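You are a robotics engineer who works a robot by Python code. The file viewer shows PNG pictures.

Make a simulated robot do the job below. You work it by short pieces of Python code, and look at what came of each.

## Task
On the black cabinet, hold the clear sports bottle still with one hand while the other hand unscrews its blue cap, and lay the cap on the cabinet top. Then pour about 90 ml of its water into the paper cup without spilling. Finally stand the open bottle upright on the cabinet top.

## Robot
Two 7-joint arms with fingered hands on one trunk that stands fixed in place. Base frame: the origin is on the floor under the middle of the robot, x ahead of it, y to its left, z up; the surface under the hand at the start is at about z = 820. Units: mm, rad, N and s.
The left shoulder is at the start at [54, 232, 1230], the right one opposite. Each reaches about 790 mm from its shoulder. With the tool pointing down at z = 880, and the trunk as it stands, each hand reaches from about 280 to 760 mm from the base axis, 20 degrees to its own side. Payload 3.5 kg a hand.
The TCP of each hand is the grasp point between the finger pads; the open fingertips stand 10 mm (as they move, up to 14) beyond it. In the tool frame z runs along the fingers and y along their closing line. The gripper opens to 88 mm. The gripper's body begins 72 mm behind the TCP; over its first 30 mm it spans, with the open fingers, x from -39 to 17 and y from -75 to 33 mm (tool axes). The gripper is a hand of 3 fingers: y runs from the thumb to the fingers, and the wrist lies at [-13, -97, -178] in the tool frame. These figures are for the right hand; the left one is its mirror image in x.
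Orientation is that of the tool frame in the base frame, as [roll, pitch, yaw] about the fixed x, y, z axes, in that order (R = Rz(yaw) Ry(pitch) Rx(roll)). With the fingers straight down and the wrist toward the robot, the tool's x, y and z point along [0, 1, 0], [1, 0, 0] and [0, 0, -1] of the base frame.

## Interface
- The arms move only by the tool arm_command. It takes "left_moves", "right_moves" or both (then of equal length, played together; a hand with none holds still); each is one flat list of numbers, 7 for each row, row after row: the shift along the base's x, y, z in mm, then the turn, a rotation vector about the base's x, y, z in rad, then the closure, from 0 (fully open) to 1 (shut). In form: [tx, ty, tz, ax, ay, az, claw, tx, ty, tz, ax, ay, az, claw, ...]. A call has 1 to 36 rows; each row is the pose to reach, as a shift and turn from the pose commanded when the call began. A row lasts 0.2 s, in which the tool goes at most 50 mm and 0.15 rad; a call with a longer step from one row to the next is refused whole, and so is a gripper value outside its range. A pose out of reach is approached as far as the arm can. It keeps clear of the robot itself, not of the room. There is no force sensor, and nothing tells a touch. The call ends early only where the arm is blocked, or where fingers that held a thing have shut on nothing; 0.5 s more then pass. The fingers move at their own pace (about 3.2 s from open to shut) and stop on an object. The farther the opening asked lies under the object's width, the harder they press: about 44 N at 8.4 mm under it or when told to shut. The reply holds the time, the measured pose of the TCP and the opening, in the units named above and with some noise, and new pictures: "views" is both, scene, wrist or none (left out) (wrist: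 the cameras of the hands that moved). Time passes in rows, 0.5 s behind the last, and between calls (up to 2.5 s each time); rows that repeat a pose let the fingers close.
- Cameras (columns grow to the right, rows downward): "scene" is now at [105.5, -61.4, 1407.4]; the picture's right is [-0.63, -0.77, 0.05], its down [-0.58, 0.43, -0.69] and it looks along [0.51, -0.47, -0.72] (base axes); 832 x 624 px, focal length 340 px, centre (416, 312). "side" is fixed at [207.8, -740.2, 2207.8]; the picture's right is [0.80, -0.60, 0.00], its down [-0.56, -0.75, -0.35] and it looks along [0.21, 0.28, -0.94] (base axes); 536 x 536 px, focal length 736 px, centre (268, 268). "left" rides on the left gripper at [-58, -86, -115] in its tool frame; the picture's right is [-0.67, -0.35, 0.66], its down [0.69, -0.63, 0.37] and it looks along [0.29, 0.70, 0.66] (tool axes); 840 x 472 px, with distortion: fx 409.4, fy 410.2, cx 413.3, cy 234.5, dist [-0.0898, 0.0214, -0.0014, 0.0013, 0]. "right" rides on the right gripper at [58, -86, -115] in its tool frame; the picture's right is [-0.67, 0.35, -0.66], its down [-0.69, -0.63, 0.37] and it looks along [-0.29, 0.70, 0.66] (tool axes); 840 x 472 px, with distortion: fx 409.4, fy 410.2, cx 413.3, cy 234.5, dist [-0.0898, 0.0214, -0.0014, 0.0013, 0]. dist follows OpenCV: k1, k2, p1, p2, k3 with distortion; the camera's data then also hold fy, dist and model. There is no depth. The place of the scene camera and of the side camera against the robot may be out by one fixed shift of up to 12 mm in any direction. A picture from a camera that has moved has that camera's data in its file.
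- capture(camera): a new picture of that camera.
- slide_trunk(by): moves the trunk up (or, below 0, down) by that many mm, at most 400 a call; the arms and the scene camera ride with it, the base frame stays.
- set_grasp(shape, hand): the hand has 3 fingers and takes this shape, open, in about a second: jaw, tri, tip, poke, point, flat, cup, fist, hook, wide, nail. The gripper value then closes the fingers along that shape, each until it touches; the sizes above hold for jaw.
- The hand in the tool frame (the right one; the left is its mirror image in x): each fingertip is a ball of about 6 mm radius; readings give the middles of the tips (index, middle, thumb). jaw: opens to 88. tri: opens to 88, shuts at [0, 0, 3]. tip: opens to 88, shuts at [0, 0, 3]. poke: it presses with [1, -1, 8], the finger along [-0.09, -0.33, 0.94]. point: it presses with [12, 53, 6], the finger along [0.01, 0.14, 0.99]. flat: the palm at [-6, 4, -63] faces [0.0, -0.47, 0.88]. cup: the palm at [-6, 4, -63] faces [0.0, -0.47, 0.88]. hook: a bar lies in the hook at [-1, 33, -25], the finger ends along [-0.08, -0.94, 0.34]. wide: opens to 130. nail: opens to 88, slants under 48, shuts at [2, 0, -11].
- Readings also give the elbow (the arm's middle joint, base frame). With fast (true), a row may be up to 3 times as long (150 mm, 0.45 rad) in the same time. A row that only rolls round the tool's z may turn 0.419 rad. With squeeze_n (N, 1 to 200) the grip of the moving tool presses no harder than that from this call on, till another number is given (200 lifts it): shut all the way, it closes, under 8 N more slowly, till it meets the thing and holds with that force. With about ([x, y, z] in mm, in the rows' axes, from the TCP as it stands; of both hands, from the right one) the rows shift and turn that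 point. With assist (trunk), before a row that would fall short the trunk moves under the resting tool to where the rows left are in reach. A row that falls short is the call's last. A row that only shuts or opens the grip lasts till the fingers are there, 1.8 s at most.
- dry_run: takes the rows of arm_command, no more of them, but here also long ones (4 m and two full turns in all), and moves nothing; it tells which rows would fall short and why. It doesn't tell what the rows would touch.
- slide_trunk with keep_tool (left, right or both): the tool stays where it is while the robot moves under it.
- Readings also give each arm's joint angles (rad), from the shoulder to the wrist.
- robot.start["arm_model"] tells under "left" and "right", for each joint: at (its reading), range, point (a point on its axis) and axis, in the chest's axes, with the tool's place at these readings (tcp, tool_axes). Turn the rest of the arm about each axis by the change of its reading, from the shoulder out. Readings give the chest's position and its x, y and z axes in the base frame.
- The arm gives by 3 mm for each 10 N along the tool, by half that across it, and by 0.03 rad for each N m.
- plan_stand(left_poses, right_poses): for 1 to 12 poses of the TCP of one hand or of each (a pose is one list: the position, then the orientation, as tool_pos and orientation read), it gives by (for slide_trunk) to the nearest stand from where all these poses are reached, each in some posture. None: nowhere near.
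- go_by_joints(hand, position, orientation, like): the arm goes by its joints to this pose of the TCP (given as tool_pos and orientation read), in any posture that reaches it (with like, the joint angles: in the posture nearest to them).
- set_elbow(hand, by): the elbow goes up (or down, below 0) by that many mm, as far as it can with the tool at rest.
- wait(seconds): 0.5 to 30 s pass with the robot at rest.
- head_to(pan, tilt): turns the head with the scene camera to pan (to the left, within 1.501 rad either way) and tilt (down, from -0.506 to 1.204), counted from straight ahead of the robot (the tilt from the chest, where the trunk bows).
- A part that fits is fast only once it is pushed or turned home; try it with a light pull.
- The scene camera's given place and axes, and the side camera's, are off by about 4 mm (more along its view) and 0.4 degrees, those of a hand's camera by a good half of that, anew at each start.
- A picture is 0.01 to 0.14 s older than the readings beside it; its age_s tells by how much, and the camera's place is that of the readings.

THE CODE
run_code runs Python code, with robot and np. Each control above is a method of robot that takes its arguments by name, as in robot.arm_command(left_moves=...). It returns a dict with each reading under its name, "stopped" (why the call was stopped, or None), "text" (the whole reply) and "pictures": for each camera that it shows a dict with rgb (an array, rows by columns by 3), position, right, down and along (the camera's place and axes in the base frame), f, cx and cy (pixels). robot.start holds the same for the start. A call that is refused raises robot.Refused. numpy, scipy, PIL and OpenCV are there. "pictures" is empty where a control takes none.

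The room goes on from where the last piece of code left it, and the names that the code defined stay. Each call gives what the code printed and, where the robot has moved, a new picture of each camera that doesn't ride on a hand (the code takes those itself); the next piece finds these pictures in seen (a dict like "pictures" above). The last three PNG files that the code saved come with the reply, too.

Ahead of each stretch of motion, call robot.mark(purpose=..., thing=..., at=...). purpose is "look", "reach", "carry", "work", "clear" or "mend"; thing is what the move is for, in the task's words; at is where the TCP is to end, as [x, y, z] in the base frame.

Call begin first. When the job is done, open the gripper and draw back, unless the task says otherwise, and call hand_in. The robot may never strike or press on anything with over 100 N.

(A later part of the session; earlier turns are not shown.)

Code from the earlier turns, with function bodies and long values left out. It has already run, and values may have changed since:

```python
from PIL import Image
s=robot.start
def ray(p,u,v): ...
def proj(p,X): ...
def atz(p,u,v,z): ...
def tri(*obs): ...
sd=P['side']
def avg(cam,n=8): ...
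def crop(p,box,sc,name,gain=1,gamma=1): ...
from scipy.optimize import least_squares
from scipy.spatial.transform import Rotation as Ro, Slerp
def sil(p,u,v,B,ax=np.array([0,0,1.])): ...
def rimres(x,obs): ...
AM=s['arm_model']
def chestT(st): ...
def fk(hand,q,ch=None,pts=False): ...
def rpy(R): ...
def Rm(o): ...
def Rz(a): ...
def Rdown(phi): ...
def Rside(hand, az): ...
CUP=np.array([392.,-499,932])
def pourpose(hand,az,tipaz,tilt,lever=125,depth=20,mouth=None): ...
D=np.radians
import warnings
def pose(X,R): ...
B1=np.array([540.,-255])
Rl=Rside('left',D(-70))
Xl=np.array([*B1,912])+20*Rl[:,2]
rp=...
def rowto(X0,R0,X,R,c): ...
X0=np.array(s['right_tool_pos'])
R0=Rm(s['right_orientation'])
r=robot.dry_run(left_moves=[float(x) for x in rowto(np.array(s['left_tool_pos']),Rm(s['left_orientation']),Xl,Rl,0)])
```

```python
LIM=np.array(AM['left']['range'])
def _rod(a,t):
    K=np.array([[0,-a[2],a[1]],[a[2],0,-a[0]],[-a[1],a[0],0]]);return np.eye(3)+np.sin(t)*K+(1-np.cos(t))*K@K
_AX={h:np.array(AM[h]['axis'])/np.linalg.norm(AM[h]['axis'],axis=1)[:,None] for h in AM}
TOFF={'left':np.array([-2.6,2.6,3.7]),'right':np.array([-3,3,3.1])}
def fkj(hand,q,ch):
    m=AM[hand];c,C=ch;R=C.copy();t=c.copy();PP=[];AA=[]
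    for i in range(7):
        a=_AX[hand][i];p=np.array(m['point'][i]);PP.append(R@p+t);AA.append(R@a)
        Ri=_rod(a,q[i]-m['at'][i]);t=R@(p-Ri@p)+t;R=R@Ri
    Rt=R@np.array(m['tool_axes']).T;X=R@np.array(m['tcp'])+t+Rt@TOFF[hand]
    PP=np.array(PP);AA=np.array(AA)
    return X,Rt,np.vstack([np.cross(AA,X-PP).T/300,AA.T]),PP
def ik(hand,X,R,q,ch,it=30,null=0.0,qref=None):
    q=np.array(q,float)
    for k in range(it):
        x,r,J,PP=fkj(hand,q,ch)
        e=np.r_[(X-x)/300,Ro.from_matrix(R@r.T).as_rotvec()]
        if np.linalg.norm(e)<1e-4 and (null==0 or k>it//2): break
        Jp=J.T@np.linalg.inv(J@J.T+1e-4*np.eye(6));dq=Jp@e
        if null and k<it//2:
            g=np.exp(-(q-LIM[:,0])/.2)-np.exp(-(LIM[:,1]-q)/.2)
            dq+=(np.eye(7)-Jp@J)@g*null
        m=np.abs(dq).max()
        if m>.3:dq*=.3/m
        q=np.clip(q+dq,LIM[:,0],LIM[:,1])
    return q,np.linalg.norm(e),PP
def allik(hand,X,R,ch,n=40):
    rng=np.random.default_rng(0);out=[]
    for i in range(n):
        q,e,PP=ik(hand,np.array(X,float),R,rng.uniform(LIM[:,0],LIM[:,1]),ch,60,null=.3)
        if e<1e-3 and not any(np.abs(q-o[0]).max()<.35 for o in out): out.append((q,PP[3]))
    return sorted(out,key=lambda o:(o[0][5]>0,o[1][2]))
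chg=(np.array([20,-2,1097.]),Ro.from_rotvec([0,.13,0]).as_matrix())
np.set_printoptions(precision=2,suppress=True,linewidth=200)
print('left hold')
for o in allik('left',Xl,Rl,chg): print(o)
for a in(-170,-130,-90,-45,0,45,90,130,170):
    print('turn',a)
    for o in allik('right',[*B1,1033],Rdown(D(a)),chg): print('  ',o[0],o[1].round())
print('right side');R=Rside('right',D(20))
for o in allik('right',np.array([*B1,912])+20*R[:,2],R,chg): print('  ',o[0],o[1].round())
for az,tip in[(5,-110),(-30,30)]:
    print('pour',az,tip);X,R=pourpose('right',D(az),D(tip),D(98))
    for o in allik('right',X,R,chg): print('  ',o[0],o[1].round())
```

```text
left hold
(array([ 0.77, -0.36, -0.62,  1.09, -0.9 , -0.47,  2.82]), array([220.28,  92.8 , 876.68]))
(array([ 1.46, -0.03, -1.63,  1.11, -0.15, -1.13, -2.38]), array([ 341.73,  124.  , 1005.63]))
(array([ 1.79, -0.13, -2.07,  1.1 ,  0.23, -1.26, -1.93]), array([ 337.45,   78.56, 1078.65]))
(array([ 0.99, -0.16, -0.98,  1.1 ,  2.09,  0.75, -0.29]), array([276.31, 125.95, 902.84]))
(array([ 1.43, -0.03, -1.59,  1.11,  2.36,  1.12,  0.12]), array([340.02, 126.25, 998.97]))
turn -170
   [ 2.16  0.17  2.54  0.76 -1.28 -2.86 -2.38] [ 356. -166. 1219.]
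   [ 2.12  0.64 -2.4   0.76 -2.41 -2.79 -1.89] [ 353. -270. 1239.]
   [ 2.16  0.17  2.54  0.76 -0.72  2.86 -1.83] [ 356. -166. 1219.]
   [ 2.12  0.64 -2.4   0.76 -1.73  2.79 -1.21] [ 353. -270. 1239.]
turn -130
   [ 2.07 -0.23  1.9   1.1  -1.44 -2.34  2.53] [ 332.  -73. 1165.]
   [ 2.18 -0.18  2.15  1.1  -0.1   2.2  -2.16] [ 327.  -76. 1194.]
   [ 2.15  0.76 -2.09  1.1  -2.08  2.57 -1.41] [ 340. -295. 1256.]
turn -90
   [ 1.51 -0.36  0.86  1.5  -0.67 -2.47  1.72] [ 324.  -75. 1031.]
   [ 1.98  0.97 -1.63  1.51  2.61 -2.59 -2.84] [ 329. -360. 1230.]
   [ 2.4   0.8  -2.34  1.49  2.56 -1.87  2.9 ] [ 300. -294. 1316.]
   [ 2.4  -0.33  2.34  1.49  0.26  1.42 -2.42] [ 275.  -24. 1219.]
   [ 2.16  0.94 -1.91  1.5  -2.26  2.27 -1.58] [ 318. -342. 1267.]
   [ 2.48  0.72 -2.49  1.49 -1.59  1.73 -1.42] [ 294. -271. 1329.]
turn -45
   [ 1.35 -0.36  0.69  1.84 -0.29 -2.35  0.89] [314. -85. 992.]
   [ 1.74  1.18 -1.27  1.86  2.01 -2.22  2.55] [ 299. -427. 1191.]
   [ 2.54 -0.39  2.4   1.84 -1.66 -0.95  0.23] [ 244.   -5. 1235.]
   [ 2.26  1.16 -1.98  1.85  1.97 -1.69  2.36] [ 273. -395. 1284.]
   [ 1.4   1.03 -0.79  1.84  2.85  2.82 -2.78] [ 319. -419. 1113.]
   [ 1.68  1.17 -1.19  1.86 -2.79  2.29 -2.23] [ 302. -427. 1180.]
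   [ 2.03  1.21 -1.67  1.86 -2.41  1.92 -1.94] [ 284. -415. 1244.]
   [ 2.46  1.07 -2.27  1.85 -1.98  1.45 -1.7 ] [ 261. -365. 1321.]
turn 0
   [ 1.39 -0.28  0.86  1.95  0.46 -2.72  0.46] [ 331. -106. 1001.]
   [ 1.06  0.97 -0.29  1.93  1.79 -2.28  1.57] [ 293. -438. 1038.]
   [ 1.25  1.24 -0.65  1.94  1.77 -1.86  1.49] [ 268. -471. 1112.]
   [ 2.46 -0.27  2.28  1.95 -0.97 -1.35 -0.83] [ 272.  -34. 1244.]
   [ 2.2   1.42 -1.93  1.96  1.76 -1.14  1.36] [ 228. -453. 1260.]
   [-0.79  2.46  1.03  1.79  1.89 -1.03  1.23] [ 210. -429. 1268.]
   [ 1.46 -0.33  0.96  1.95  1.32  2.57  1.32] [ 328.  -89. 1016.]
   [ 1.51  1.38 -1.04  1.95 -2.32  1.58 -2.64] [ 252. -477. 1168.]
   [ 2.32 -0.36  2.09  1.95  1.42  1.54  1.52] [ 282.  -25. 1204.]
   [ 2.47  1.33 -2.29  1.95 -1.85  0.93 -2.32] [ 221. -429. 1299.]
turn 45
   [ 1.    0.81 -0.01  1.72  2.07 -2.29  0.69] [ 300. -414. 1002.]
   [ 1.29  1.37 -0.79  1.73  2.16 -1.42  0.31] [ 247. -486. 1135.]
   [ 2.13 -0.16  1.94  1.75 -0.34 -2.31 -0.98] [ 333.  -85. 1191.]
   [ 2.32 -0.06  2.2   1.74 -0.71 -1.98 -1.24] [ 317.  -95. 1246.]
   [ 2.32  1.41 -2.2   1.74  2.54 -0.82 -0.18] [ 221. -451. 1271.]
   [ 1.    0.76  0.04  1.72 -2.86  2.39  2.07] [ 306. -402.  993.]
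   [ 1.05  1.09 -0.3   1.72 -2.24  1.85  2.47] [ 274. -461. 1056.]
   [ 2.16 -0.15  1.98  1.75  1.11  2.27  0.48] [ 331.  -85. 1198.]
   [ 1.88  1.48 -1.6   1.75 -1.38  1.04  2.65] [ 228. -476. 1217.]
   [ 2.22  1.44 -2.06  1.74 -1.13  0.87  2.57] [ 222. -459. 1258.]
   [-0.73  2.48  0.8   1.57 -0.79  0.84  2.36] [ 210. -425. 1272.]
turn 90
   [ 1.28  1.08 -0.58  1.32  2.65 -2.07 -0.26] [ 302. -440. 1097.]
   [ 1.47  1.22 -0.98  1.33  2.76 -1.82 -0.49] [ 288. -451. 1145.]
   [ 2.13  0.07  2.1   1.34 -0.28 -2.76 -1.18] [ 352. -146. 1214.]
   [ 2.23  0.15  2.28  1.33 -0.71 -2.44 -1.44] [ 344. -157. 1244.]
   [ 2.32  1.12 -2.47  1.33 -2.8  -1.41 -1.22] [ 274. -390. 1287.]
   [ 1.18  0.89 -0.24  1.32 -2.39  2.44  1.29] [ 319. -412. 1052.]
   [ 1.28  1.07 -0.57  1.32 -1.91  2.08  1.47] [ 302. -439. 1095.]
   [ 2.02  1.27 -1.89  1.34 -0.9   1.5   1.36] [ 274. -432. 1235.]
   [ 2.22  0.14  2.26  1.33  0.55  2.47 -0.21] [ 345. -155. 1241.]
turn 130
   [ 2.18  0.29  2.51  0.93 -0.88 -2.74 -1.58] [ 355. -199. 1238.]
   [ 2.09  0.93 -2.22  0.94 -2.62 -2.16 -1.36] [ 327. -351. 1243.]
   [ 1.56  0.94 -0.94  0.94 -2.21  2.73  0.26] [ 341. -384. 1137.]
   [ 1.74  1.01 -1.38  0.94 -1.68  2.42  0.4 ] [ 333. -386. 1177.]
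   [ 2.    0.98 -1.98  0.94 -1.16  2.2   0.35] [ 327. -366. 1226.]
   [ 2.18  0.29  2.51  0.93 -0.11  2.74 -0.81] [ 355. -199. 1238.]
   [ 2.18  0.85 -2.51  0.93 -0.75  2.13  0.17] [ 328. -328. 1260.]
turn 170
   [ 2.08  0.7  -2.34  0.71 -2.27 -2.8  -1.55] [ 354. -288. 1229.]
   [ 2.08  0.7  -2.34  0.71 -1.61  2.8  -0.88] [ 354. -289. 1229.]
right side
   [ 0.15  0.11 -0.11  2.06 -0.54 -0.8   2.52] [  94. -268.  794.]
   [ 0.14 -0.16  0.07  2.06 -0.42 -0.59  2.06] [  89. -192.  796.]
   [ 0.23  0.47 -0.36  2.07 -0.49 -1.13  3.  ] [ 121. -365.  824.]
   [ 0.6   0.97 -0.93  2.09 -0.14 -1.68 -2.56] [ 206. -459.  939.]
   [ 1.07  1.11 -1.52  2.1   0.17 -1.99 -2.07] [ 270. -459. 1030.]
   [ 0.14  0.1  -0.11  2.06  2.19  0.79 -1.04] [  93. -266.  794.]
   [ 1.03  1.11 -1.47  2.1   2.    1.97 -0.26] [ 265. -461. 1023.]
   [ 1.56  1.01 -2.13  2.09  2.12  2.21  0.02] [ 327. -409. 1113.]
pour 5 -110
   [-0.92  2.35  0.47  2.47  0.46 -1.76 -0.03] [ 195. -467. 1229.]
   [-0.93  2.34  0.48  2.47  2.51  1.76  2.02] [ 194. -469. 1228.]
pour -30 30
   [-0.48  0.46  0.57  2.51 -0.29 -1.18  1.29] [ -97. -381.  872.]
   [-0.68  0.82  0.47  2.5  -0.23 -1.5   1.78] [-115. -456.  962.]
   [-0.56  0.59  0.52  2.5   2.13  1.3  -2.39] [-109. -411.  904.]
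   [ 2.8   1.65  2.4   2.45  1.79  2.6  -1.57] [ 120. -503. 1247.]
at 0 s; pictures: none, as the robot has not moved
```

```python
B1=np.array([530.,-270])
for az in(20,0,-20):
    print('right side',az);R=Rside('right',D(az))
    for o in allik('right',np.array([*B1,912])+20*R[:,2],R,chg): print('  ',o[0],o[1].round())
for az,tip in[(-10,-130),(-25,-145),(0,-140)]:
    X,R=pourpose('right',D(az),D(tip),D(98));print('pour',az,tip,X,X+R@[-13,-97,-178])
    for o in allik('right',X,R,chg): print('  ',o[0],o[1].round())
for a in(-30,0,40,80):
    print('cap down',a)
    for o in allik('right',[430,-360,832],Rdown(D(a)),chg): print('  ',o[0],o[1].round())
for az in(-55,-70,-85):
    print('left',az);R=Rside('left',D(az))
    for o in allik('left',np.array([*B1,912])+20*R[:,2],R,chg): print('  ',o[0],o[1].round())
print('pick')
for o in allik('right',[553,-640,1090],Rdown(D(-45)),chg): print('  ',o[0],o[1].round())
```

```text
.1   2.1  -0.33 -0.58  1.99] [  80. -197.  795.]
   [ 0.55  1.02 -0.9   2.12 -0.16 -1.65 -2.56] [ 191. -471.  943.]
   [ 1.07  1.16 -1.56  2.13  0.16 -1.99 -2.03] [ 261. -469. 1040.]
   [ 0.11  0.13 -0.08  2.1   2.24  0.78 -1.06] [  82. -276.  794.]
   [ 0.15 -0.37  0.26  2.1   2.86  0.5  -1.92] [  89. -136.  811.]
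   [ 0.42  0.91 -0.73  2.12  1.99  1.52 -0.48] [ 168. -458.  911.]
   [ 1.    1.16 -1.47  2.13  1.99  1.95 -0.23] [ 253. -472. 1029.]
   [ 1.57  1.05 -2.17  2.12  2.08  2.22  0.04] [ 319. -419. 1118.]
right side 0
   [ 0.19 -0.09 -0.11  1.99 -0.95 -1.03  2.78] [ 105. -207.  796.]
   [ 0.53  0.7  -0.77  2.01 -0.11 -2.05 -2.6 ] [ 203. -404.  880.]
   [ 0.74  0.86 -1.04  2.02  0.25 -2.34 -2.22] [ 244. -427.  934.]
   [ 0.97  0.94 -1.34  2.02  0.61 -2.57 -1.83] [ 279. -430.  986.]
   [ 0.19 -0.4   0.11  1.99  1.66  0.66 -0.95] [  99. -123.  817.]
   [ 0.65  0.8  -0.93  2.01  1.65  2.23 -0.83] [ 228. -420.  912.]
   [ 0.97  0.94 -1.33  2.02  1.67  2.56 -0.78] [ 278. -430.  985.]
right side -20
   [ 0.6   0.45 -0.69  1.79 -0.05 -2.45 -2.45] [ 227. -336.  856.]
   [ 1.87  0.5  -2.39  1.8   1.97 -2.56 -0.83] [ 379. -252. 1156.]
   [ 0.36 -0.12 -0.16  1.78  1.18  1.52 -0.9 ] [ 151. -191.  808.]
   [ 0.52  0.33 -0.56  1.79  1.23  2.21 -1.12] [ 206. -309.  835.]
   [ 1.97  0.37 -2.55  1.79 -2.86  2.27  0.56] [ 375. -209. 1173.]
pour -10 -130 [ 493.58 -404.89  994.3 ] [ 347.06 -264.23  991.16]
   [ 0.25  0.11  0.11  2.28 -0.29 -1.36 -2.1 ] [ 128. -272.  800.]
   [ 0.32  0.85 -0.31  2.28  0.15 -1.94 -1.19] [ 148. -455.  898.]
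   [ 0.51  1.17 -0.62  2.29  0.44 -2.16 -0.73] [ 176. -499.  983.]
   [ 1.35  1.42 -1.65  2.32  0.84 -2.31 -0.06] [ 235. -494. 1127.]
   [ 2.07  1.14 -2.57  2.29  1.05 -2.19  0.41] [ 293. -411. 1234.]
   [ 0.28 -0.06  0.21  2.28  2.13  1.22  0.17] [ 132. -224.  800.]
   [ 0.59  1.23 -0.72  2.3   2.11  2.2   0.97] [ 184. -504. 1005.]
   [ 0.87  1.37 -1.08  2.31  2.18  2.27  1.15] [ 207. -508. 1063.]
   [-1.14  2.56  0.76  2.18  2.71  2.09  1.91] [ 252. -428. 1210.]
pour -25 -145 [ 514.48 -434.38  994.3 ] [ 409.36 -260.6   991.16]
   [ 0.44  0.02  0.2   2.05 -0.59 -1.39 -1.98] [ 180. -239.  814.]
   [ 0.43  0.56 -0.17  2.05 -0.09 -1.96 -1.36] [ 184. -384.  856.]
   [ 0.63  1.02 -0.6   2.06  0.55 -2.4  -0.64] [ 212. -470.  962.]
   [ 1.43  1.31 -1.67  2.09  1.18 -2.51  0.13] [ 266. -472. 1126.]
   [ 2.09 -0.4   2.55  2.06  1.13 -0.55  0.94] [ 302.  -29. 1130.]
   [0.42 0.13 0.11 2.05 1.76 1.52 0.4 ] [ 178. -273.  815.]
   [ 0.61  1.   -0.58  2.06  1.87  2.38  0.67] [ 210. -468.  956.]
   [ 0.93  1.23 -1.04  2.08  2.04  2.55  0.91] [ 237. -487. 1043.]
pour 0 -140 [ 504.94 -421.01  999.57] [ 401.39 -261.55  928.09]
   [ 0.29  0.08  0.1   1.97 -1.05 -1.06 -1.67] [ 138. -263.  801.]
   [ 0.33  0.57 -0.26  1.97 -0.6  -1.66 -1.27] [ 153. -390.  846.]
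   [ 0.61  1.04 -0.8   1.99  0.12 -2.32 -0.57] [ 205. -473.  959.]
   [ 1.1   1.22 -1.46  2.    0.93 -2.86  0.25] [ 258. -475. 1058.]
   [ 0.62  1.04 -0.81  1.99  1.55  2.33  0.86] [ 206. -473.  961.]
cap down -30
   [ 0.42 -0.13  0.51  2.29  0.51 -2.26  0.74] [ 168. -205.  812.]
   [ 0.22  0.51  0.12  2.28  1.04 -2.33  1.52] [ 123. -388.  837.]
   [ 0.57  1.5  -0.71  2.3   1.16 -1.63  2.1 ] [ 153. -529. 1074.]
   [ 2.01 -0.32  2.44  2.3  -0.3  -1.16 -1.11] [ 323.  -54. 1125.]
   [ 1.06  1.62 -1.31  2.32  1.1  -1.45  2.21] [ 174. -522. 1132.]
   [ 1.62  1.6  -1.96  2.31  1.02 -1.31  2.31] [ 194. -507. 1175.]
   [-0.96  2.41  0.56  2.19  1.01 -1.02  2.43] [ 210. -455. 1231.]
   [0.33 0.07 0.36 2.28 2.12 2.35 2.43] [ 148. -266.  804.]
   [ 0.21  0.87 -0.06  2.28  2.81  2.15 -2.87] [ 119. -466.  900.]
   [ 2.01 -0.32  2.43  2.3   2.21  1.16  1.4 ] [ 323.  -54. 1123.]
   [ 1.68  1.6  -2.03  2.31 -2.85  1.29 -1.54] [ 197. -504. 1180.]
   [ 2.08  1.45 -2.53  2.29 -2.84  1.13 -1.28] [ 224. -475. 1225.]
   [-0.94  2.42  0.53  2.19 -2.68  1.01 -1.24] [ 212. -452. 1233.]
cap down 0
   [ 0.28  0.21  0.47  2.24  1.21 -2.31  0.68] [ 136. -312.  809.]
   [ 1.89 -0.17  2.33  2.26 -0.16 -1.7  -1.39] [ 351. -101. 1111.]
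   [ 1.26  1.77 -1.61  2.27  0.89 -0.8   1.54] [ 143. -525. 1166.]
   [ 1.59  1.75 -1.98  2.27  0.82 -0.76  1.6 ] [ 151. -520. 1180.]
   [-0.86  2.27  0.4   2.16  0.67 -0.56  1.89] [ 175. -480. 1228.]
   [ 0.46 -0.06  0.69  2.25  2.3   2.46  1.67] [ 179. -228.  814.]
   [ 0.18  1.52 -0.31  2.24 -2.61  1.12 -2.49] [ 105. -539. 1071.]
   [ 1.89 -0.17  2.32  2.26  1.94  1.71  0.71] [ 351. -100. 1110.]
   [ 1.16  1.77 -1.49  2.27 -2.66  0.82 -2.05] [ 141. -527. 1162.]
   [ 2.09  1.65 -2.57  2.25 -2.83  0.67 -1.69] [ 172. -504. 1212.]
   [-0.93  2.23  0.5   2.16 -2.71  0.59 -1.64] [ 168. -488. 1218.]
cap down 40
   [ 0.28  0.48  0.47  2.02  1.81 -2.3   0.23] [ 136. -385.  838.]
   [ 0.15  0.8   0.27  2.01  1.76 -1.81  0.13] [ 102. -460.  890.]
   [ 1.55 -0.13  1.95  2.04  0.32 -2.64 -1.15] [ 356. -145. 1027.]
   [ 1.86  0.07  2.3   2.03 -0.34 -2.08 -1.79] [ 375. -168. 1126.]
   [ 1.64  1.77 -2.05  2.04  2.04 -0.36 -0.39] [ 145. -521. 1182.]
   [ 1.97  1.72 -2.43  2.03  2.17 -0.28 -0.54] [ 157. -513. 1199.]
   [ 0.1   1.    0.16  2.   -2.28  1.54  2.32] [  91. -495.  933.]
   [ 1.74 -0.02  2.17  2.04  1.36  2.3  -0.1 ] [ 370. -154. 1086.]
   [ 1.66  1.77 -2.08  2.04 -1.28  0.36  2.56] [ 146. -520. 1183.]
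   [-0.94  2.22  0.44  1.93 -0.44  0.23  1.97] [ 165. -491. 1216.]
   [-0.81  2.34  0.23  1.94  0.31  0.23  1.29] [ 184. -470. 1237.]
cap down 80
   [ 0.36  0.78  0.24  1.72  2.29 -2.33 -0.25] [ 160. -449.  897.]
   [ 0.32  1.01  0.05  1.71  2.27 -1.95 -0.47] [ 145. -490.  944.]
   [ 0.41  1.37 -0.36  1.72  2.39 -1.44 -0.78] [ 144. -527. 1037.]
   [ 1.71  0.08  2.13  1.74 -0.29 -2.55 -1.88] [ 377. -186. 1086.]
   [ 1.25  1.64 -1.55  1.75  2.72 -1.01 -1.23] [ 176. -519. 1148.]
   [ 1.89  0.23  2.38  1.73 -0.81 -2.1  -2.22] [ 379. -211. 1149.]
   [ 0.38  0.71  0.3   1.72 -2.73  2.47  1.06] [ 166. -434.  885.]
   [ 0.32  1.11 -0.05  1.71 -1.98  1.8   1.47] [ 142. -504.  968.]
   [ 1.77  0.13  2.21  1.74  0.86  2.38 -0.67] [ 379. -192. 1108.]
   [ 0.77  1.59 -0.94  1.74 -1.2   1.15  1.48] [ 160. -528. 1108.]
   [ 1.63  1.62 -2.03  1.75 -0.77  0.92  1.27] [ 190. -508. 1176.]
   [ 2.01  1.49 -2.57  1.73 -0.4   0.84  1.02] [ 218. -483. 1213.]
   [-1.05  2.45  0.42  1.6  -0.14  0.92  0.85] [ 221. -454. 1218.]
left -55
   [ 1.45 -0.25 -1.58  0.91  0.05 -1.42 -2.38] [307.  71. 995.]
   [ 1.75 -0.31 -2.    0.91  0.54 -1.47 -2.05] [ 305.   39. 1055.]
   [ 1.18 -0.29 -1.21  0.91  2.04  1.25 -0.24] [280.  78. 942.]
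left -70
   [ 0.78 -0.4  -0.63  1.05 -0.97 -0.49  2.88] [216.  82. 881.]
   [ 1.47 -0.08 -1.63  1.07 -0.13 -1.15 -2.38] [ 335.  110. 1005.]
   [ 1.78 -0.17 -2.05  1.07  0.24 -1.26 -1.97] [ 331.   69. 1073.]
   [ 1.04 -0.19 -1.05  1.06  2.08  0.81 -0.25] [280. 116. 912.]
   [ 1.42 -0.08 -1.57  1.07  2.35  1.12  0.09] [332. 114. 994.]
left -85
   [ 0.76 -0.38 -0.47  1.07  0.23 -0.19  1.46] [219.  90. 878.]
   [ 0.87 -0.24 -0.71  1.08 -0.47 -0.24  2.49] [252. 118. 885.]
   [ 0.98 -0.14 -0.9   1.08 -0.67 -0.35  3.  ] [280. 135. 902.]
   [ 1.19 -0.02 -1.24  1.09 -0.66 -0.56 -2.75] [320. 149. 945.]
   [ 1.46  0.02 -1.62  1.09 -0.48 -0.79 -2.31] [ 348.  138. 1007.]
   [ 1.78 -0.08 -2.1   1.09 -0.16 -1.02 -1.8 ] [ 345.   92. 1080.]
   [ 0.96 -0.15 -0.87  1.08  2.32  0.33 -0.38] [275. 132. 898.]
   [ 1.56  0.01 -1.77  1.09  2.3   0.87  0.54] [ 352.  127. 1032.]
pick
   [ 1.36  0.82  0.76  0.95  0.34 -2.08  0.6 ] [ 330. -404. 1093.]
   [ 1.18  1.15  0.12  0.94  1.11 -2.07  0.98] [ 272. -469. 1100.]
   [ 1.59  0.67  1.19  0.96 -0.31 -1.85  0.26] [ 356. -357. 1129.]
   [ 1.28  1.42 -0.54  0.95  1.55 -1.79  1.06] [ 229. -495. 1147.]
   [ 2.04  1.54 -1.94  0.96  2.   -1.33  0.98] [ 207. -482. 1229.]
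   [-1.01  2.44  0.81  0.65  2.37 -1.24  0.78] [ 223. -445. 1230.]
   [ 2.04  0.66  1.94  0.96 -1.4  -1.25 -0.1 ] [ 343. -324. 1233.]
   [1.27 0.93 0.54 0.95 2.32 2.13 2.44] [ 310. -429. 1087.]
   [ 2.02  1.55 -1.91  0.96 -1.91  1.34 -2.92] [ 207. -483. 1227.]
   [2.32 0.87 2.49 0.95 0.35 0.9  2.7 ] [ 294. -354. 1292.]
at 0 s; pictures: none, as the robot has not moved
```

```python
from scipy.interpolate import CubicSpline, PchipInterpolator
ST=dict(s);CMD={}
def upd(r,show=True):
    ST.update({k:v for k,v in r.items() if k!='pictures'})
    if show: print(r['text'])
def meas(h): return np.array(ST[h+'_tool_pos']),Rm(ST[h+'_orientation'])
def sync(h,c=None):
    X,R=meas(h);CMD[h]=[X,R,CMD[h][2] if c is None else c]
robot.mark(purpose='reach',thing='clear sports bottle',at=[553,-640,1033])
r=robot.slide_trunk(by=-100);upd(r)
sync('left',0);sync('right',0)
```

```text
clock: 1.8
left_tool_pos: [464.4, -53.1, 1123.7]
left_orientation: [3.139, 0.001, 1.572]
left_width: 87.6
left_shape: jaw
left_fingertips: [[-5.3, 49.3, 2.1], [9.3, 50.0, 3.0], [-0.2, -49.7, 0.8]]
left_joint angles: [2.433, 0.675, -1.529, 1.735, 2.131, -1.702, 2.103]
left_elbow: [318.1, 245.6, 1322.4]
right_tool_pos: [364.9, -415.1, 1146.1]
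right_orientation: [-3.141, -0.002, 1.571]
right_width: 88.0
right_shape: jaw
right_fingertips: [[5.0, 49.0, 2.5], [-8.9, 50.3, 2.6], [0.2, -50.1, 1.0]]
right_joint angles: [1.105, 2.529, -0.681, 2.1, 2.571, -1.14, 0.485]
right_elbow: [-16.6, -447.0, 1292.2]
trunk travel left (down, up): [-182.0, 273.0]
chest position: [31.2, -1.4, 1102.1]
chest axes: [[0.9805, 0.0003, -0.1965], [0.0, 1.0, 0.0014], [0.1965, -0.0013, 0.9805]]
head pan, tilt: [-0.689, 0.737]
at 2 s; pictures: scene, side
```

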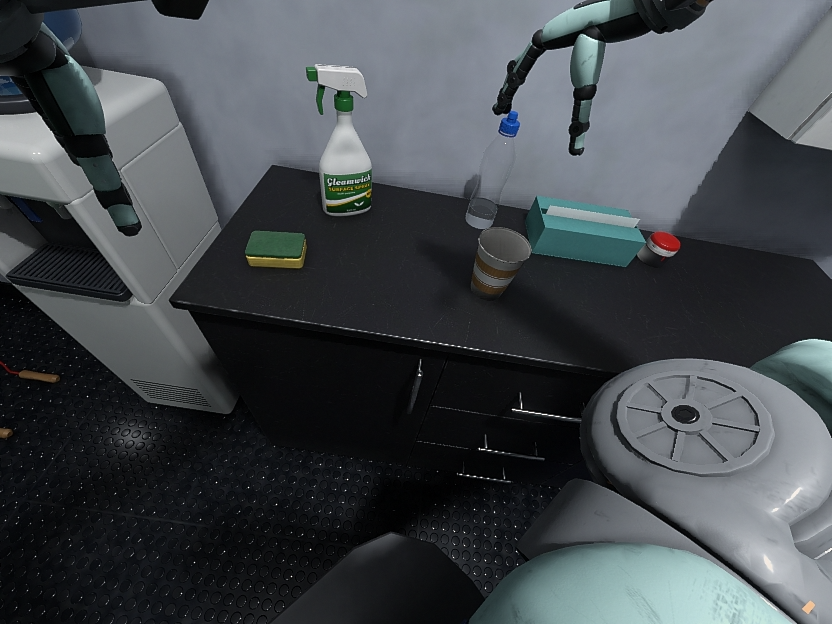

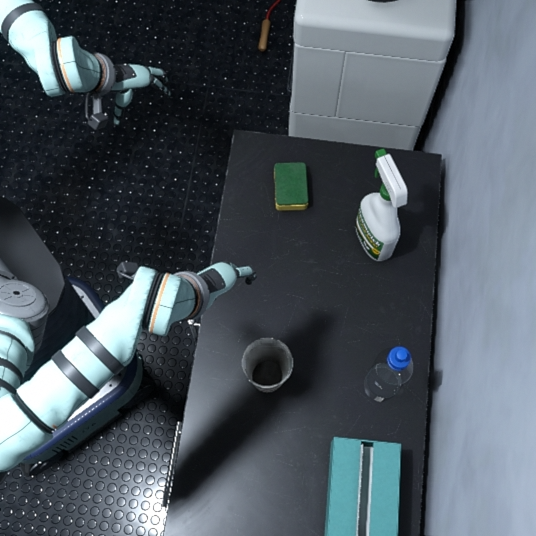

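```python
def path(h,wps,v=32.,w=0.11,nmin=3,start=None):
    """smooth path through waypoints (X,R,c); returns list of poses"""
    W=[tuple(start or CMD[h])]+[(np.array(a,float),b,c) for a,b,c in wps]
    d=[max(np.linalg.norm(b[0]-a[0])/v,Ro.from_matrix(b[1]@a[1].T).magnitude()/w,abs(b[2]-a[2])/.07,1e-3) for a,b in zip(W,W[1:])]
    T=np.r_[0,np.cumsum(d)]
    fx=PchipInterpolator(T,np.array([a[0] for a in W]));fr=Slerp(T,Ro.from_matrix([a[1] for a in W]))
    n=max(nmin,int(np.ceil(T[-1]+2)))
    sp=np.minimum(1,np.minimum(np.arange(1,n+1),np.arange(n,0,-1))/3.);u=np.clip(np.cumsum(sp)/sp.sum()*T[-1],0,T[-1])
    return [(fx(t),fr(t).as_matrix(),float(np.interp(t,T,[a[2] for a in W]))) for t in u]
def rows(h,PS): return [float(x) for X,R,c in PS for x in rowto(CMD[h][0],CMD[h][1],X,R,c)]
def dry(**k):
    r=robot.dry_run(**{h+'_moves':rows(h,PS) for h,PS in k.items()});print('DRY',r['text'].split('\n')[0]);return 'every row' in r['text']
def play(left=None,right=None,show=True,**kw):
    k={h:PS for h,PS in(('left',left),('right',right)) if PS}
    r=robot.arm_command(**{h+'_moves':rows(h,PS) for h,PS in k.items()},**kw);upd(r,show)
    for h,PS in k.items():
        CMD[h]=list(PS[-1]);X,R=meas(h)
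        print(h,'err',X-CMD[h][0],np.round(Ro.from_matrix(R@CMD[h][1].T).as_rotvec(),3).tolist(),r['stopped'])
    return r
PS=path('right',[([551,-638,1088],Rdown(D(-45)),0.22)])
if dry(right=PS):
    r=play(right=PS)
    rc1=avg('right',4);Image.fromarray(rc1['rgb']).save('r.png')
```

```text
DRY every row is in reach
clock: 5.5
left_tool_pos: [463.3, -53.6, 1122.9]
left_orientation: [3.14, 0.0, 1.573]
left_width: 87.6
left_shape: jaw
left_fingertips: [[-5.3, 49.3, 2.1], [9.3, 50.0, 3.0], [-0.2, -49.7, 0.8]]
left_joint angles: [2.431, 0.675, -1.529, 1.737, 2.131, -1.702, 2.107]
left_elbow: [318.1, 245.6, 1322.4]
right_tool_pos: [551.7, -635.9, 1086.5]
right_orientation: [-3.138, -0.001, 0.784]
right_width: 66.9
right_shape: jaw
right_fingertips: [[5.2, 40.1, 2.0], [-8.6, 39.9, 3.0], [0.3, -41.2, 1.2]]
right_joint angles: [1.21, 1.497, -0.443, 1.058, 1.595, -1.813, 1.115]
right_elbow: [224.2, -504.9, 1144.7]
right joints allow a turn about the tool's z of: [1.047, -0.873]
trunk travel left (down, up): [-182.0, 273.0]
chest position: [31.6, -2.8, 1102.1]
chest axes: [[0.9802, 0.0004, -0.1979], [0.0, 1.0, 0.0019], [0.1979, -0.0019, 0.9802]]
head pan, tilt: [-0.689, 0.737]
right err [ 0.7  2.1 -1.5] [0.003, 0.002, -0.001] None
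at 5 s; pictures: scene, side, r.png
```

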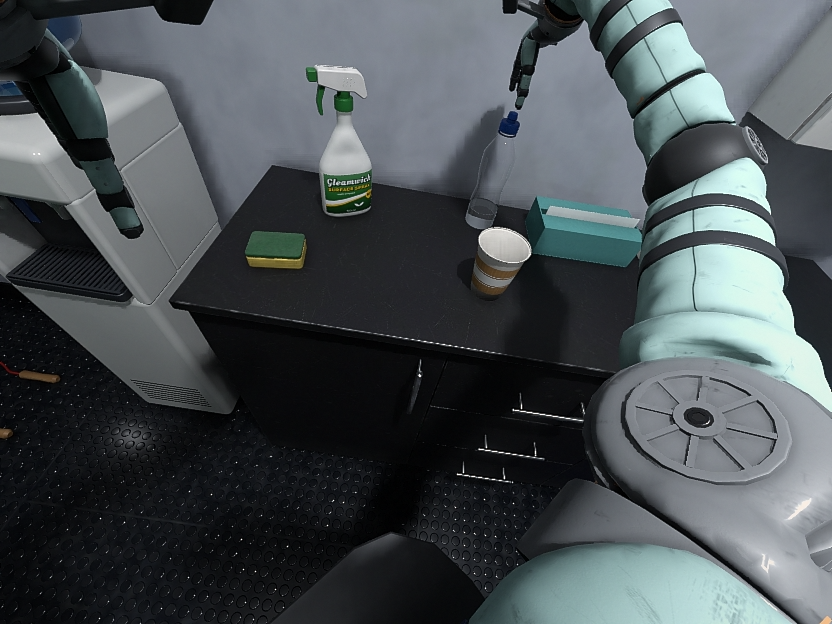

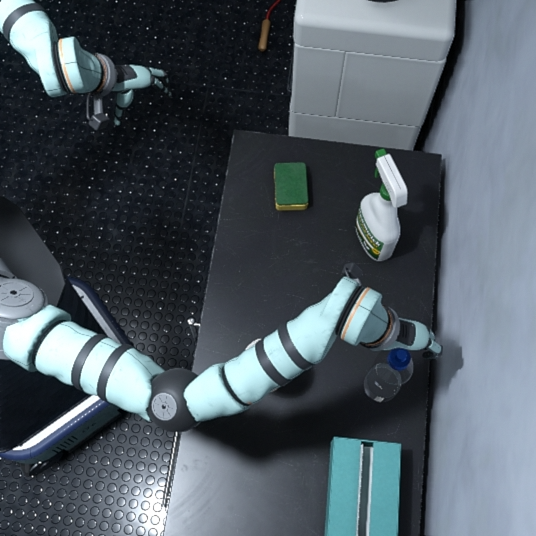

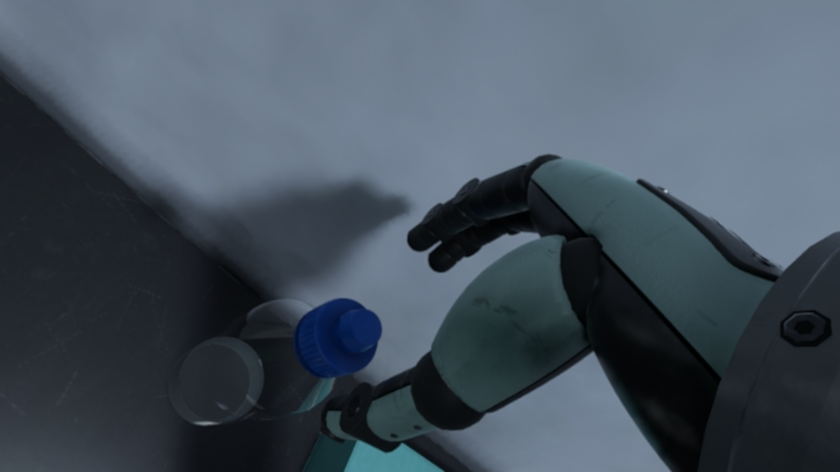

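```python
sc1=avg('scene',6);sd1=avg('side',4)
from PIL import ImageDraw
def circ(c,r,ax=(0,0,1),n=48):
    ax=np.array(ax,float);a=np.cross(ax,[1,0,0.01]);a/=np.linalg.norm(a);b=np.cross(ax,a);t=np.linspace(0,2*np.pi,n)
    return np.array(c)+r*(np.outer(np.cos(t),a)+np.outer(np.sin(t),b))
def over(p,box,scl,name,curves,gain=1,gamma=1):
    im=crop(p,box,scl,name,gain,gamma);d=ImageDraw.Draw(im)
    for c in curves:
        uv=(proj(p,c)+.5-box[:2])*scl
        for u,v in uv: d.ellipse([u-1,v-1,u+1,v+1],fill=(255,0,0))
    im.save(name)
X,R=meas('right');tips=np.array(ST['right_fingertips'])@R.T+X
over(rc1,(280,210,480,400),5,'a.png',[tips],2.2)
crop(rc1,(155,285,345,440),6,'b.png',2.5)
over(sc1,(490,70,540,150),12,'c.png',[tips],1.5)
```

```text
at 5 s; pictures: a.png, b.png, c.png
```

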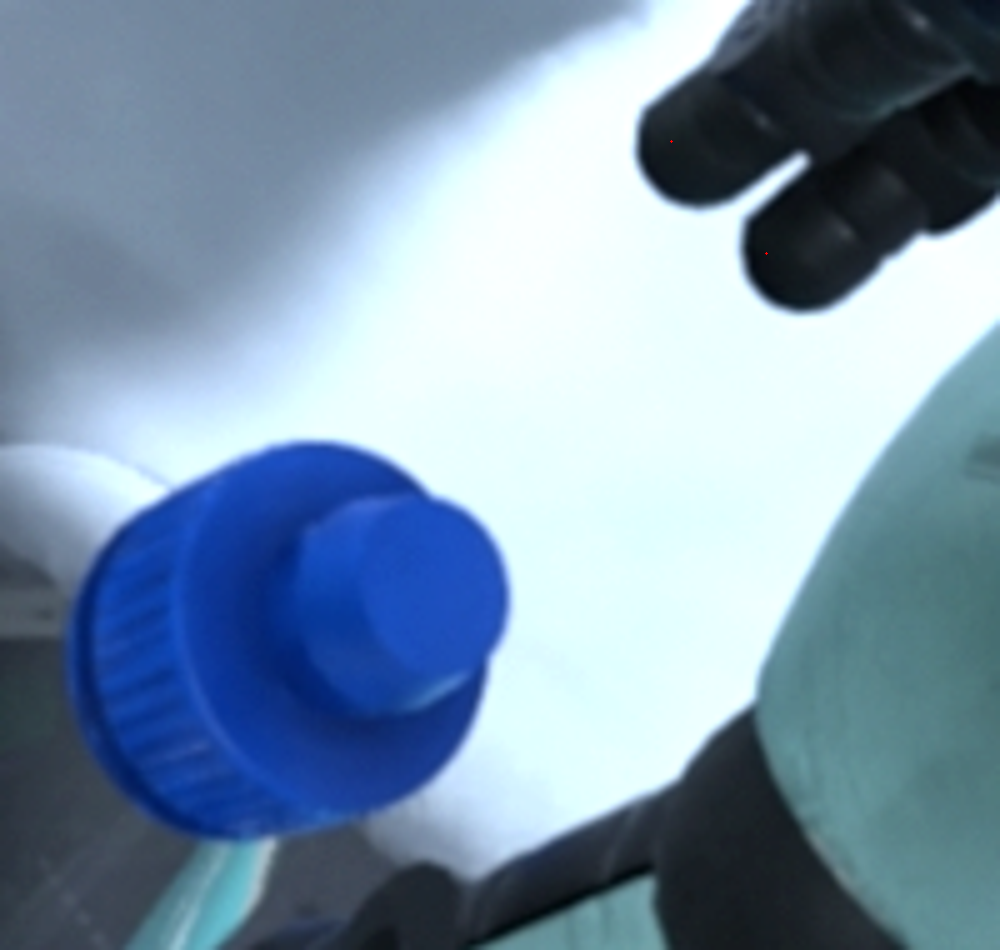

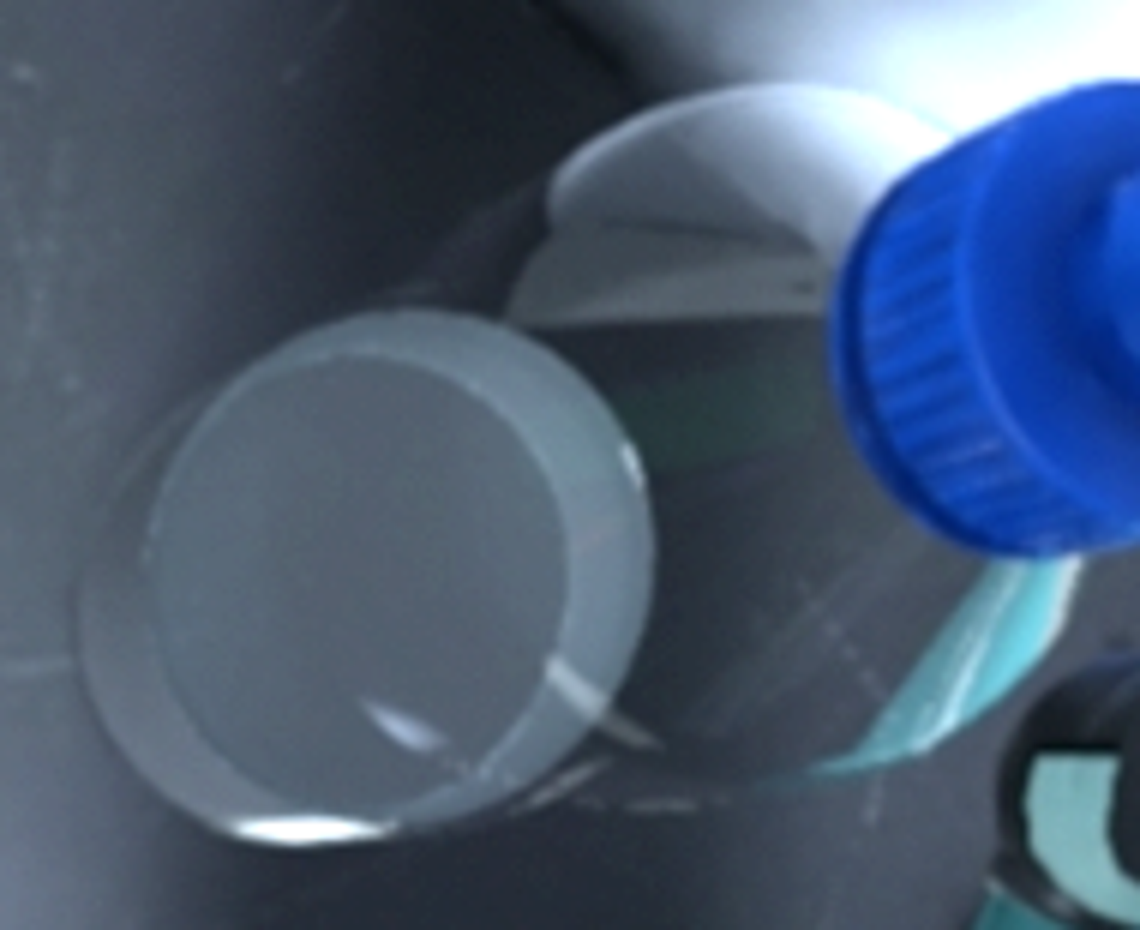

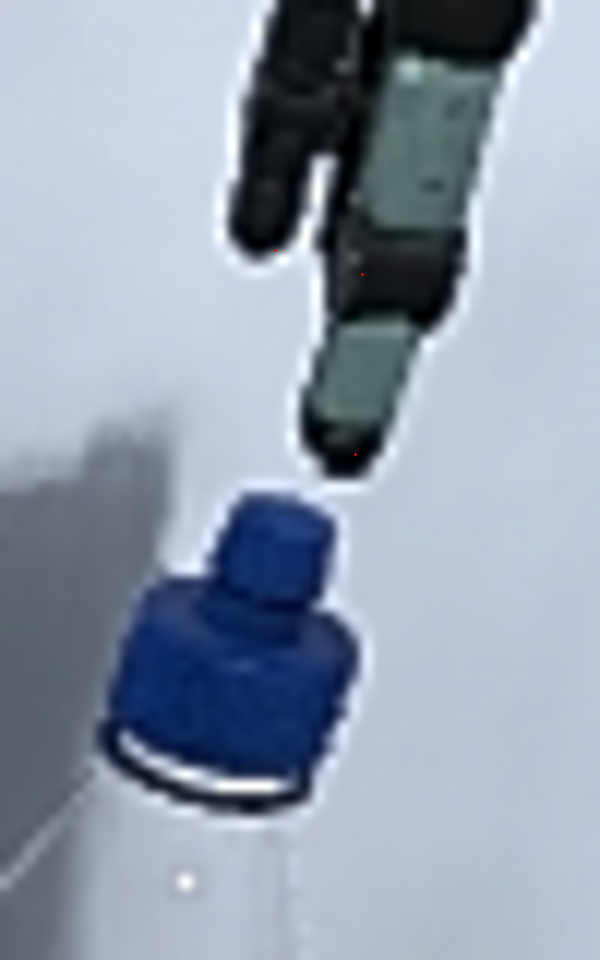

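```python
def Z(p,box,scl): return lambda x,y:(p,box[0]+x/scl-.5,box[1]+y/scl-.5)
a=Z(rc1,(280,210),5);b=Z(rc1,(155,285),6);c=Z(sc1,(490,70),12)
noz=tri(a(434,590),c(284,515));print('nozzle',noz)
print('nozzle 3',tri(a(434,590),c(284,515),(sd,230+1033/6-.5,320+207/6-.5)))
it=tri(a(698,148),c(259,226));print('index',it,tips[0])
def shifted(p,obs):
    # shift the camera so that known points fall on their pixels
    ds=[]
    for (pp,u,v),Xk in obs:
        o,d=ray(p,u,v);e=Xk-o;ds.append(e-d*(e@d))
    q=dict(p);q['position']=p['position']+np.mean(ds,0);print('shift',np.mean(ds,0));return q
rc1c=shifted(rc1,[(a(698,148),tips[0]),(a(802,250),tips[1])]);sc1c=shifted(sc1,[(c(259,226),tips[0]),(c(343,438),tips[2])])
for rr,ss in((rc1,sc1),(rc1c,sc1c)):
    a=Z(rr,(280,210),5);b=Z(rr,(155,285),6);c=Z(ss,(490,70),12)
    noz=tri(a(434,590),c(284,515));print('nozzle',noz)
    def fitc(pts,z):
        Q=np.array([atz(*q,z)[:2] for q in pts]);f=least_squares(lambda x:np.linalg.norm(Q-x[:2],axis=1)-x[2],[*Q.mean(0),20]);return f.x,np.abs(f.fun).max().round(2)
    top=[a(*q) for q in[(310,441),(380,458),(486,670),(460,750),(400,800),(330,822),(260,790),(205,710),(177,600),(200,510),(250,460)]]
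    for z in(1036,1039,1042): print(' cap top',z,fitc(top,z))
    print(' water top',fitc([b(*q) for q in[(415,310),(540,345),(625,440),(655,550),(620,690),(530,790),(400,835),(148,560),(180,450),(270,355)]],857))
    print(' water bottom',fitc([b(*q) for q in[(355,353),(470,390),(545,480),(570,580),(540,710),(450,800),(300,843),(160,795),(78,620),(110,500),(220,390)]],822))
```

```text
nozzle (array([ 552.42, -641.3 , 1062.  ]), [np.float64(1.884560509187549), np.float64(1.8845605091875601)])
nozzle 3 (array([ 551.04, -639.85, 1062.76]), [np.float64(2.058737599880137), np.float64(2.2390363063111876), np.float64(1.5754415004082265)])
index (array([ 582.5 , -656.51, 1088.99]), [np.float64(2.230907407754857), np.float64(2.23090740775505)]) [ 583.69 -660.62 1084.36]
shift [ 0.74  1.89 -1.82]
shift [-2.71 -1.18 -1.95]
nozzle (array([ 552.42, -641.3 , 1062.  ]), [np.float64(1.884560509187549), np.float64(1.8845605091875601)])
 cap top 1036 (array([ 552.52, -650.8 ,   17.76]), np.float64(0.77))
 cap top 1039 (array([ 552.18, -648.76,   17.44]), np.float64(0.75))
 cap top 1042 (array([ 551.84, -646.71,   17.12]), np.float64(0.74))
 water top (array([ 551.96, -649.58,   33.1 ]), np.float64(0.43))
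 water bottom (array([ 551.73, -650.12,   33.57]), np.float64(0.56))
nozzle (array([ 551.97, -642.35, 1058.79]), [np.float64(0.23357275802794686), np.float64(0.23357275802786379)])
 cap top 1036 (array([ 553.05, -647.66,   17.57]), np.float64(0.76))
 cap top 1039 (array([ 552.71, -645.62,   17.25]), np.float64(0.74))
 cap top 1042 (array([ 552.38, -643.57,   16.93]), np.float64(0.73))
 water top (array([ 552.6 , -647.09,   32.92]), np.float64(0.43))
 water bottom (array([ 552.39, -647.69,   33.41]), np.float64(0.55))
at 5 s; pictures: none, as the robot has not moved
```

```python
sync('right')
PS=path('right',[([553.2,-643.2,1034.5],Rdown(D(-45)),0.42)],v=18)
r=play(right=PS)
rc2=avg('right',4);sc2=avg('scene',4);sd2=avg('side',4)
X,R=meas('right');tips=np.array(ST['right_fingertips'])@R.T+X
over(rc2,(300,200,520,440),4,'a.png',[tips],2.2)
over(sc2,(485,90,535,160),12,'c.png',[tips],1.5)
```

```text
clock: 6.9
left_tool_pos: [463.4, -53.5, 1122.8]
left_orientation: [3.14, 0.0, 1.573]
left_width: 87.6
left_shape: jaw
left_fingertips: [[-5.3, 49.3, 2.1], [9.3, 50.0, 3.0], [-0.2, -49.7, 0.8]]
left_joint angles: [2.431, 0.675, -1.529, 1.738, 2.129, -1.702, 2.107]
left_elbow: [318.1, 245.6, 1322.4]
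right_tool_pos: [552.9, -644.8, 1036.4]
right_orientation: [3.14, 0.001, 0.784]
right_width: 50.5
right_shape: jaw
right_fingertips: [[4.8, 31.3, 2.7], [-8.2, 31.9, 3.2], [0.0, -32.1, 1.7]]
right_joint angles: [1.033, 1.513, -0.429, 1.115, 1.566, -1.641, 1.103]
right_elbow: [206.3, -512.0, 1125.5]
right joints allow a turn about the tool's z of: [1.047, -1.047]
trunk travel left (down, up): [-182.0, 273.0]
chest position: [31.7, -2.9, 1102.1]
chest axes: [[0.9802, 0.0004, -0.1979], [0.0, 1.0, 0.002], [0.1979, -0.002, 0.9802]]
head pan, tilt: [-0.689, 0.737]
right err [-0.3 -1.6  1.9] [-0.002, -0.0, -0.001] None
at 7 s; pictures: scene, side, a.png, c.png
```

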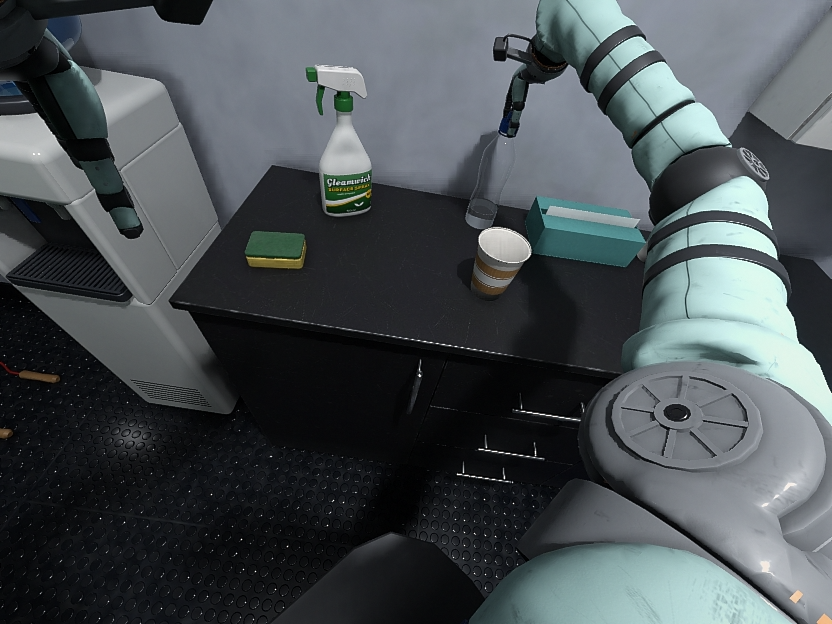

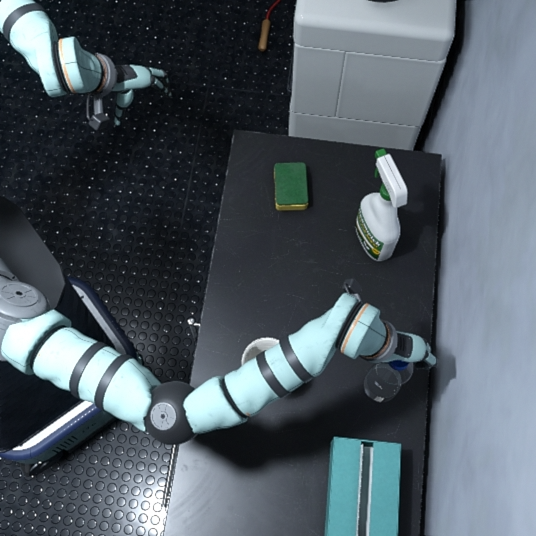

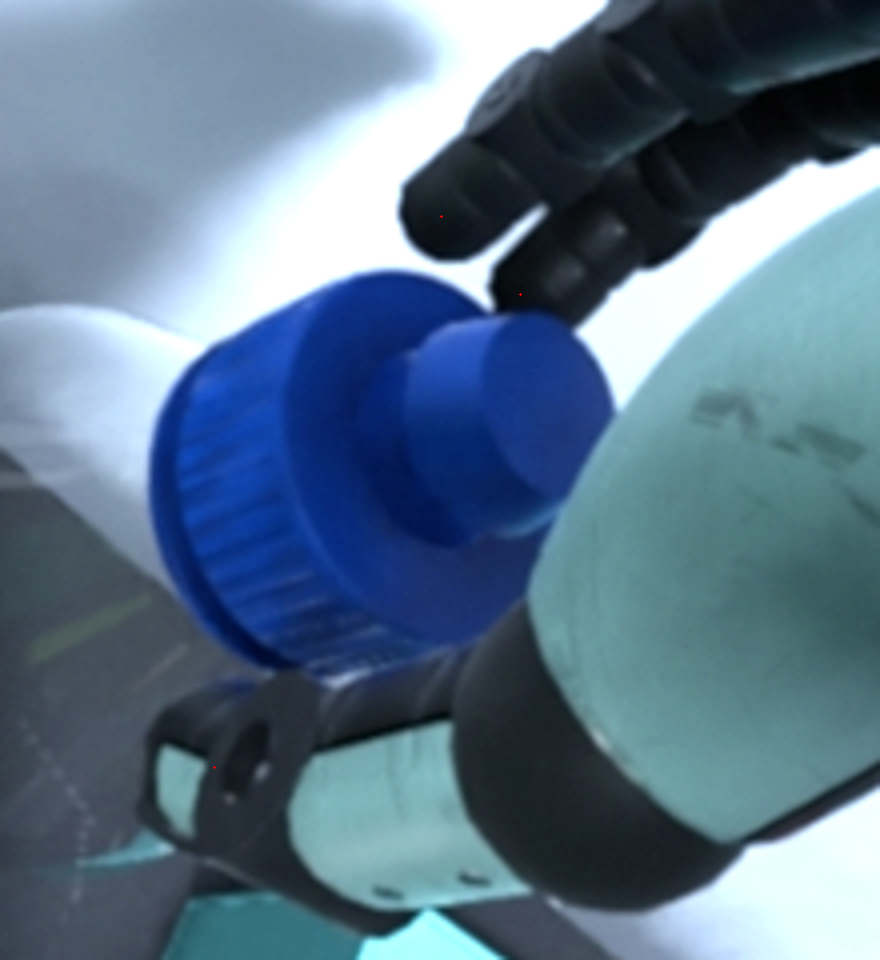

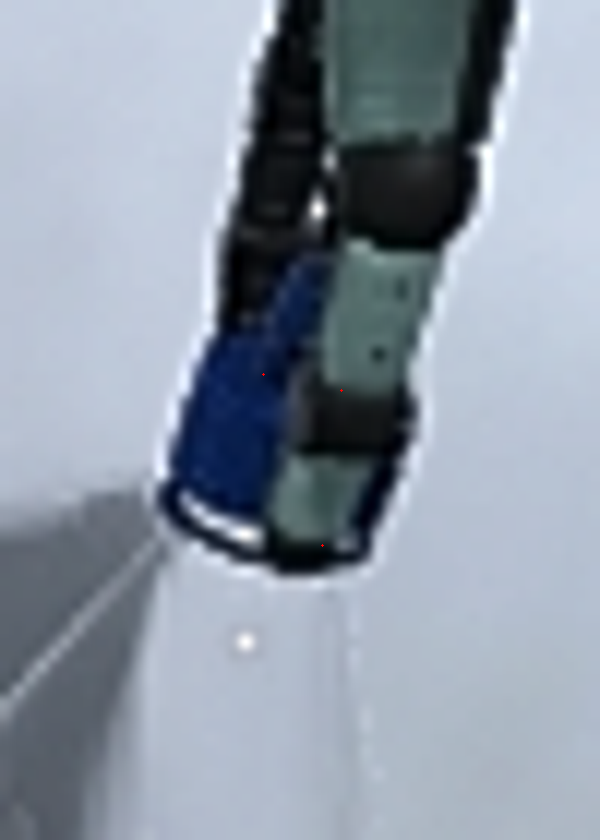

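```python
X,R=meas('right')
for sh in(0,1):
    rr=dict(rc2);rr['position']=rc2['position']+sh*np.array([.6,1.5,-1.4]);ss=dict(sc2);ss['position']=sc2['position']+sh*np.array([-2.7,-1.2,-2])
    a=Z(rr,(300,200),4)
    top=[a(*q) for q in[(390,270),(450,285),(485,312),(320,305),(285,410),(305,520),(360,605),(435,645),(505,615)]]
    for z in(1036,1039,1042,1045):
        f=fitc(top,z);print(sh,z,f,R.T@(np.r_[f[0][:2],z]-X))
    r1=dict(rc1);r1['position']=rc1['position']+sh*np.array([.6,1.5,-1.4])
    print(tri(a(548,408),Z(sc1c if sh else sc1,(490,70),12)(284,515)), tri(a(548,408),Z(r1,(280,210),5)(434,590)))
print(R.T@(rc2['position']-X))
```

```text
0 1036 (array([ 553.61, -652.55,   17.98]), np.float64(0.71)) [-4.97  5.98  0.41]
0 1039 (array([ 553.12, -649.72,   17.52]), np.float64(0.7)) [-3.32  3.65 -2.59]
0 1042 (array([ 552.64, -646.89,   17.05]), np.float64(0.68)) [-1.66  1.31 -5.6 ]
0 1045 (array([ 552.16, -644.06,   16.59]), np.float64(0.66)) [-0.01 -1.03 -8.6 ]
(array([ 552.09, -639.54, 1062.53]), [np.float64(1.2541698197648519), np.float64(1.25416981976494)]) (array([ 551.97, -645.69, 1058.34]), [np.float64(0.31299595796602686), np.float64(0.31299595796610036)])
1 1036 (array([ 553.98, -649.73,   17.77]), np.float64(0.71)) [-2.71  4.25  0.41]
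1 1039 (array([ 553.5, -646.9,   17.3]), np.float64(0.69)) [-1.06  1.91 -2.6 ]
1 1042 (array([ 553.02, -644.07,   16.84]), np.float64(0.67)) [ 0.59 -0.42 -5.6 ]
1 1045 (array([ 552.54, -641.24,   16.37]), np.float64(0.65)) [ 2.25 -2.76 -8.61]
(array([ 552.44, -642.93, 1058.43]), [np.float64(0.3492896087853598), np.float64(0.3492896087852085)]) (array([ 552.57, -644.19, 1056.94]), [np.float64(0.31299595796621393), np.float64(0.31299595796591484)])
[  59.02  -84.47 -115.89]
at 7 s; pictures: none, as the robot has not moved
```

```python
sync('right')
Xc,Rc,_=CMD['right']
r=play(right=[(Xc,Rc,1.0)])
rc3=avg('right',3);sc3=avg('scene',3)
X,R=meas('right');tips=np.array(ST['right_fingertips'])@R.T+X
over(rc3,(150,200,520,460),3,'a.png',[tips],2.2)
over(sc3,(455,90,535,240),7,'c.png',[tips],1.5)
```

```text
clock: 8.6
left_tool_pos: [463.5, -53.6, 1122.8]
left_orientation: [3.14, 0.0, 1.573]
left_width: 87.6
left_shape: jaw
left_fingertips: [[-5.3, 49.3, 2.1], [9.3, 50.0, 3.0], [-0.2, -49.7, 0.8]]
left_joint angles: [2.431, 0.675, -1.529, 1.738, 2.129, -1.702, 2.107]
left_elbow: [318.1, 245.6, 1322.4]
right_tool_pos: [553.0, -644.7, 1036.5]
right_orientation: [3.14, 0.0, 0.784]
right_width: 23.3
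right_shape: jaw
right_fingertips: [[3.3, 19.5, 3.3], [-9.6, 18.3, 2.9], [1.1, -20.5, 1.9]]
right_joint angles: [1.033, 1.513, -0.429, 1.115, 1.566, -1.641, 1.103]
right_elbow: [206.3, -512.0, 1125.5]
right joints allow a turn about the tool's z of: [1.047, -1.047]
trunk travel left (down, up): [-182.0, 273.0]
chest position: [31.7, -2.9, 1102.1]
chest axes: [[0.9802, 0.0004, -0.198], [0.0, 1.0, 0.002], [0.198, -0.002, 0.9802]]
head pan, tilt: [-0.689, 0.737]
right err [0.1 0.1 0.1] [0.001, -0.001, -0.0] None
at 9 s; pictures: scene, side, a.png, c.png
```

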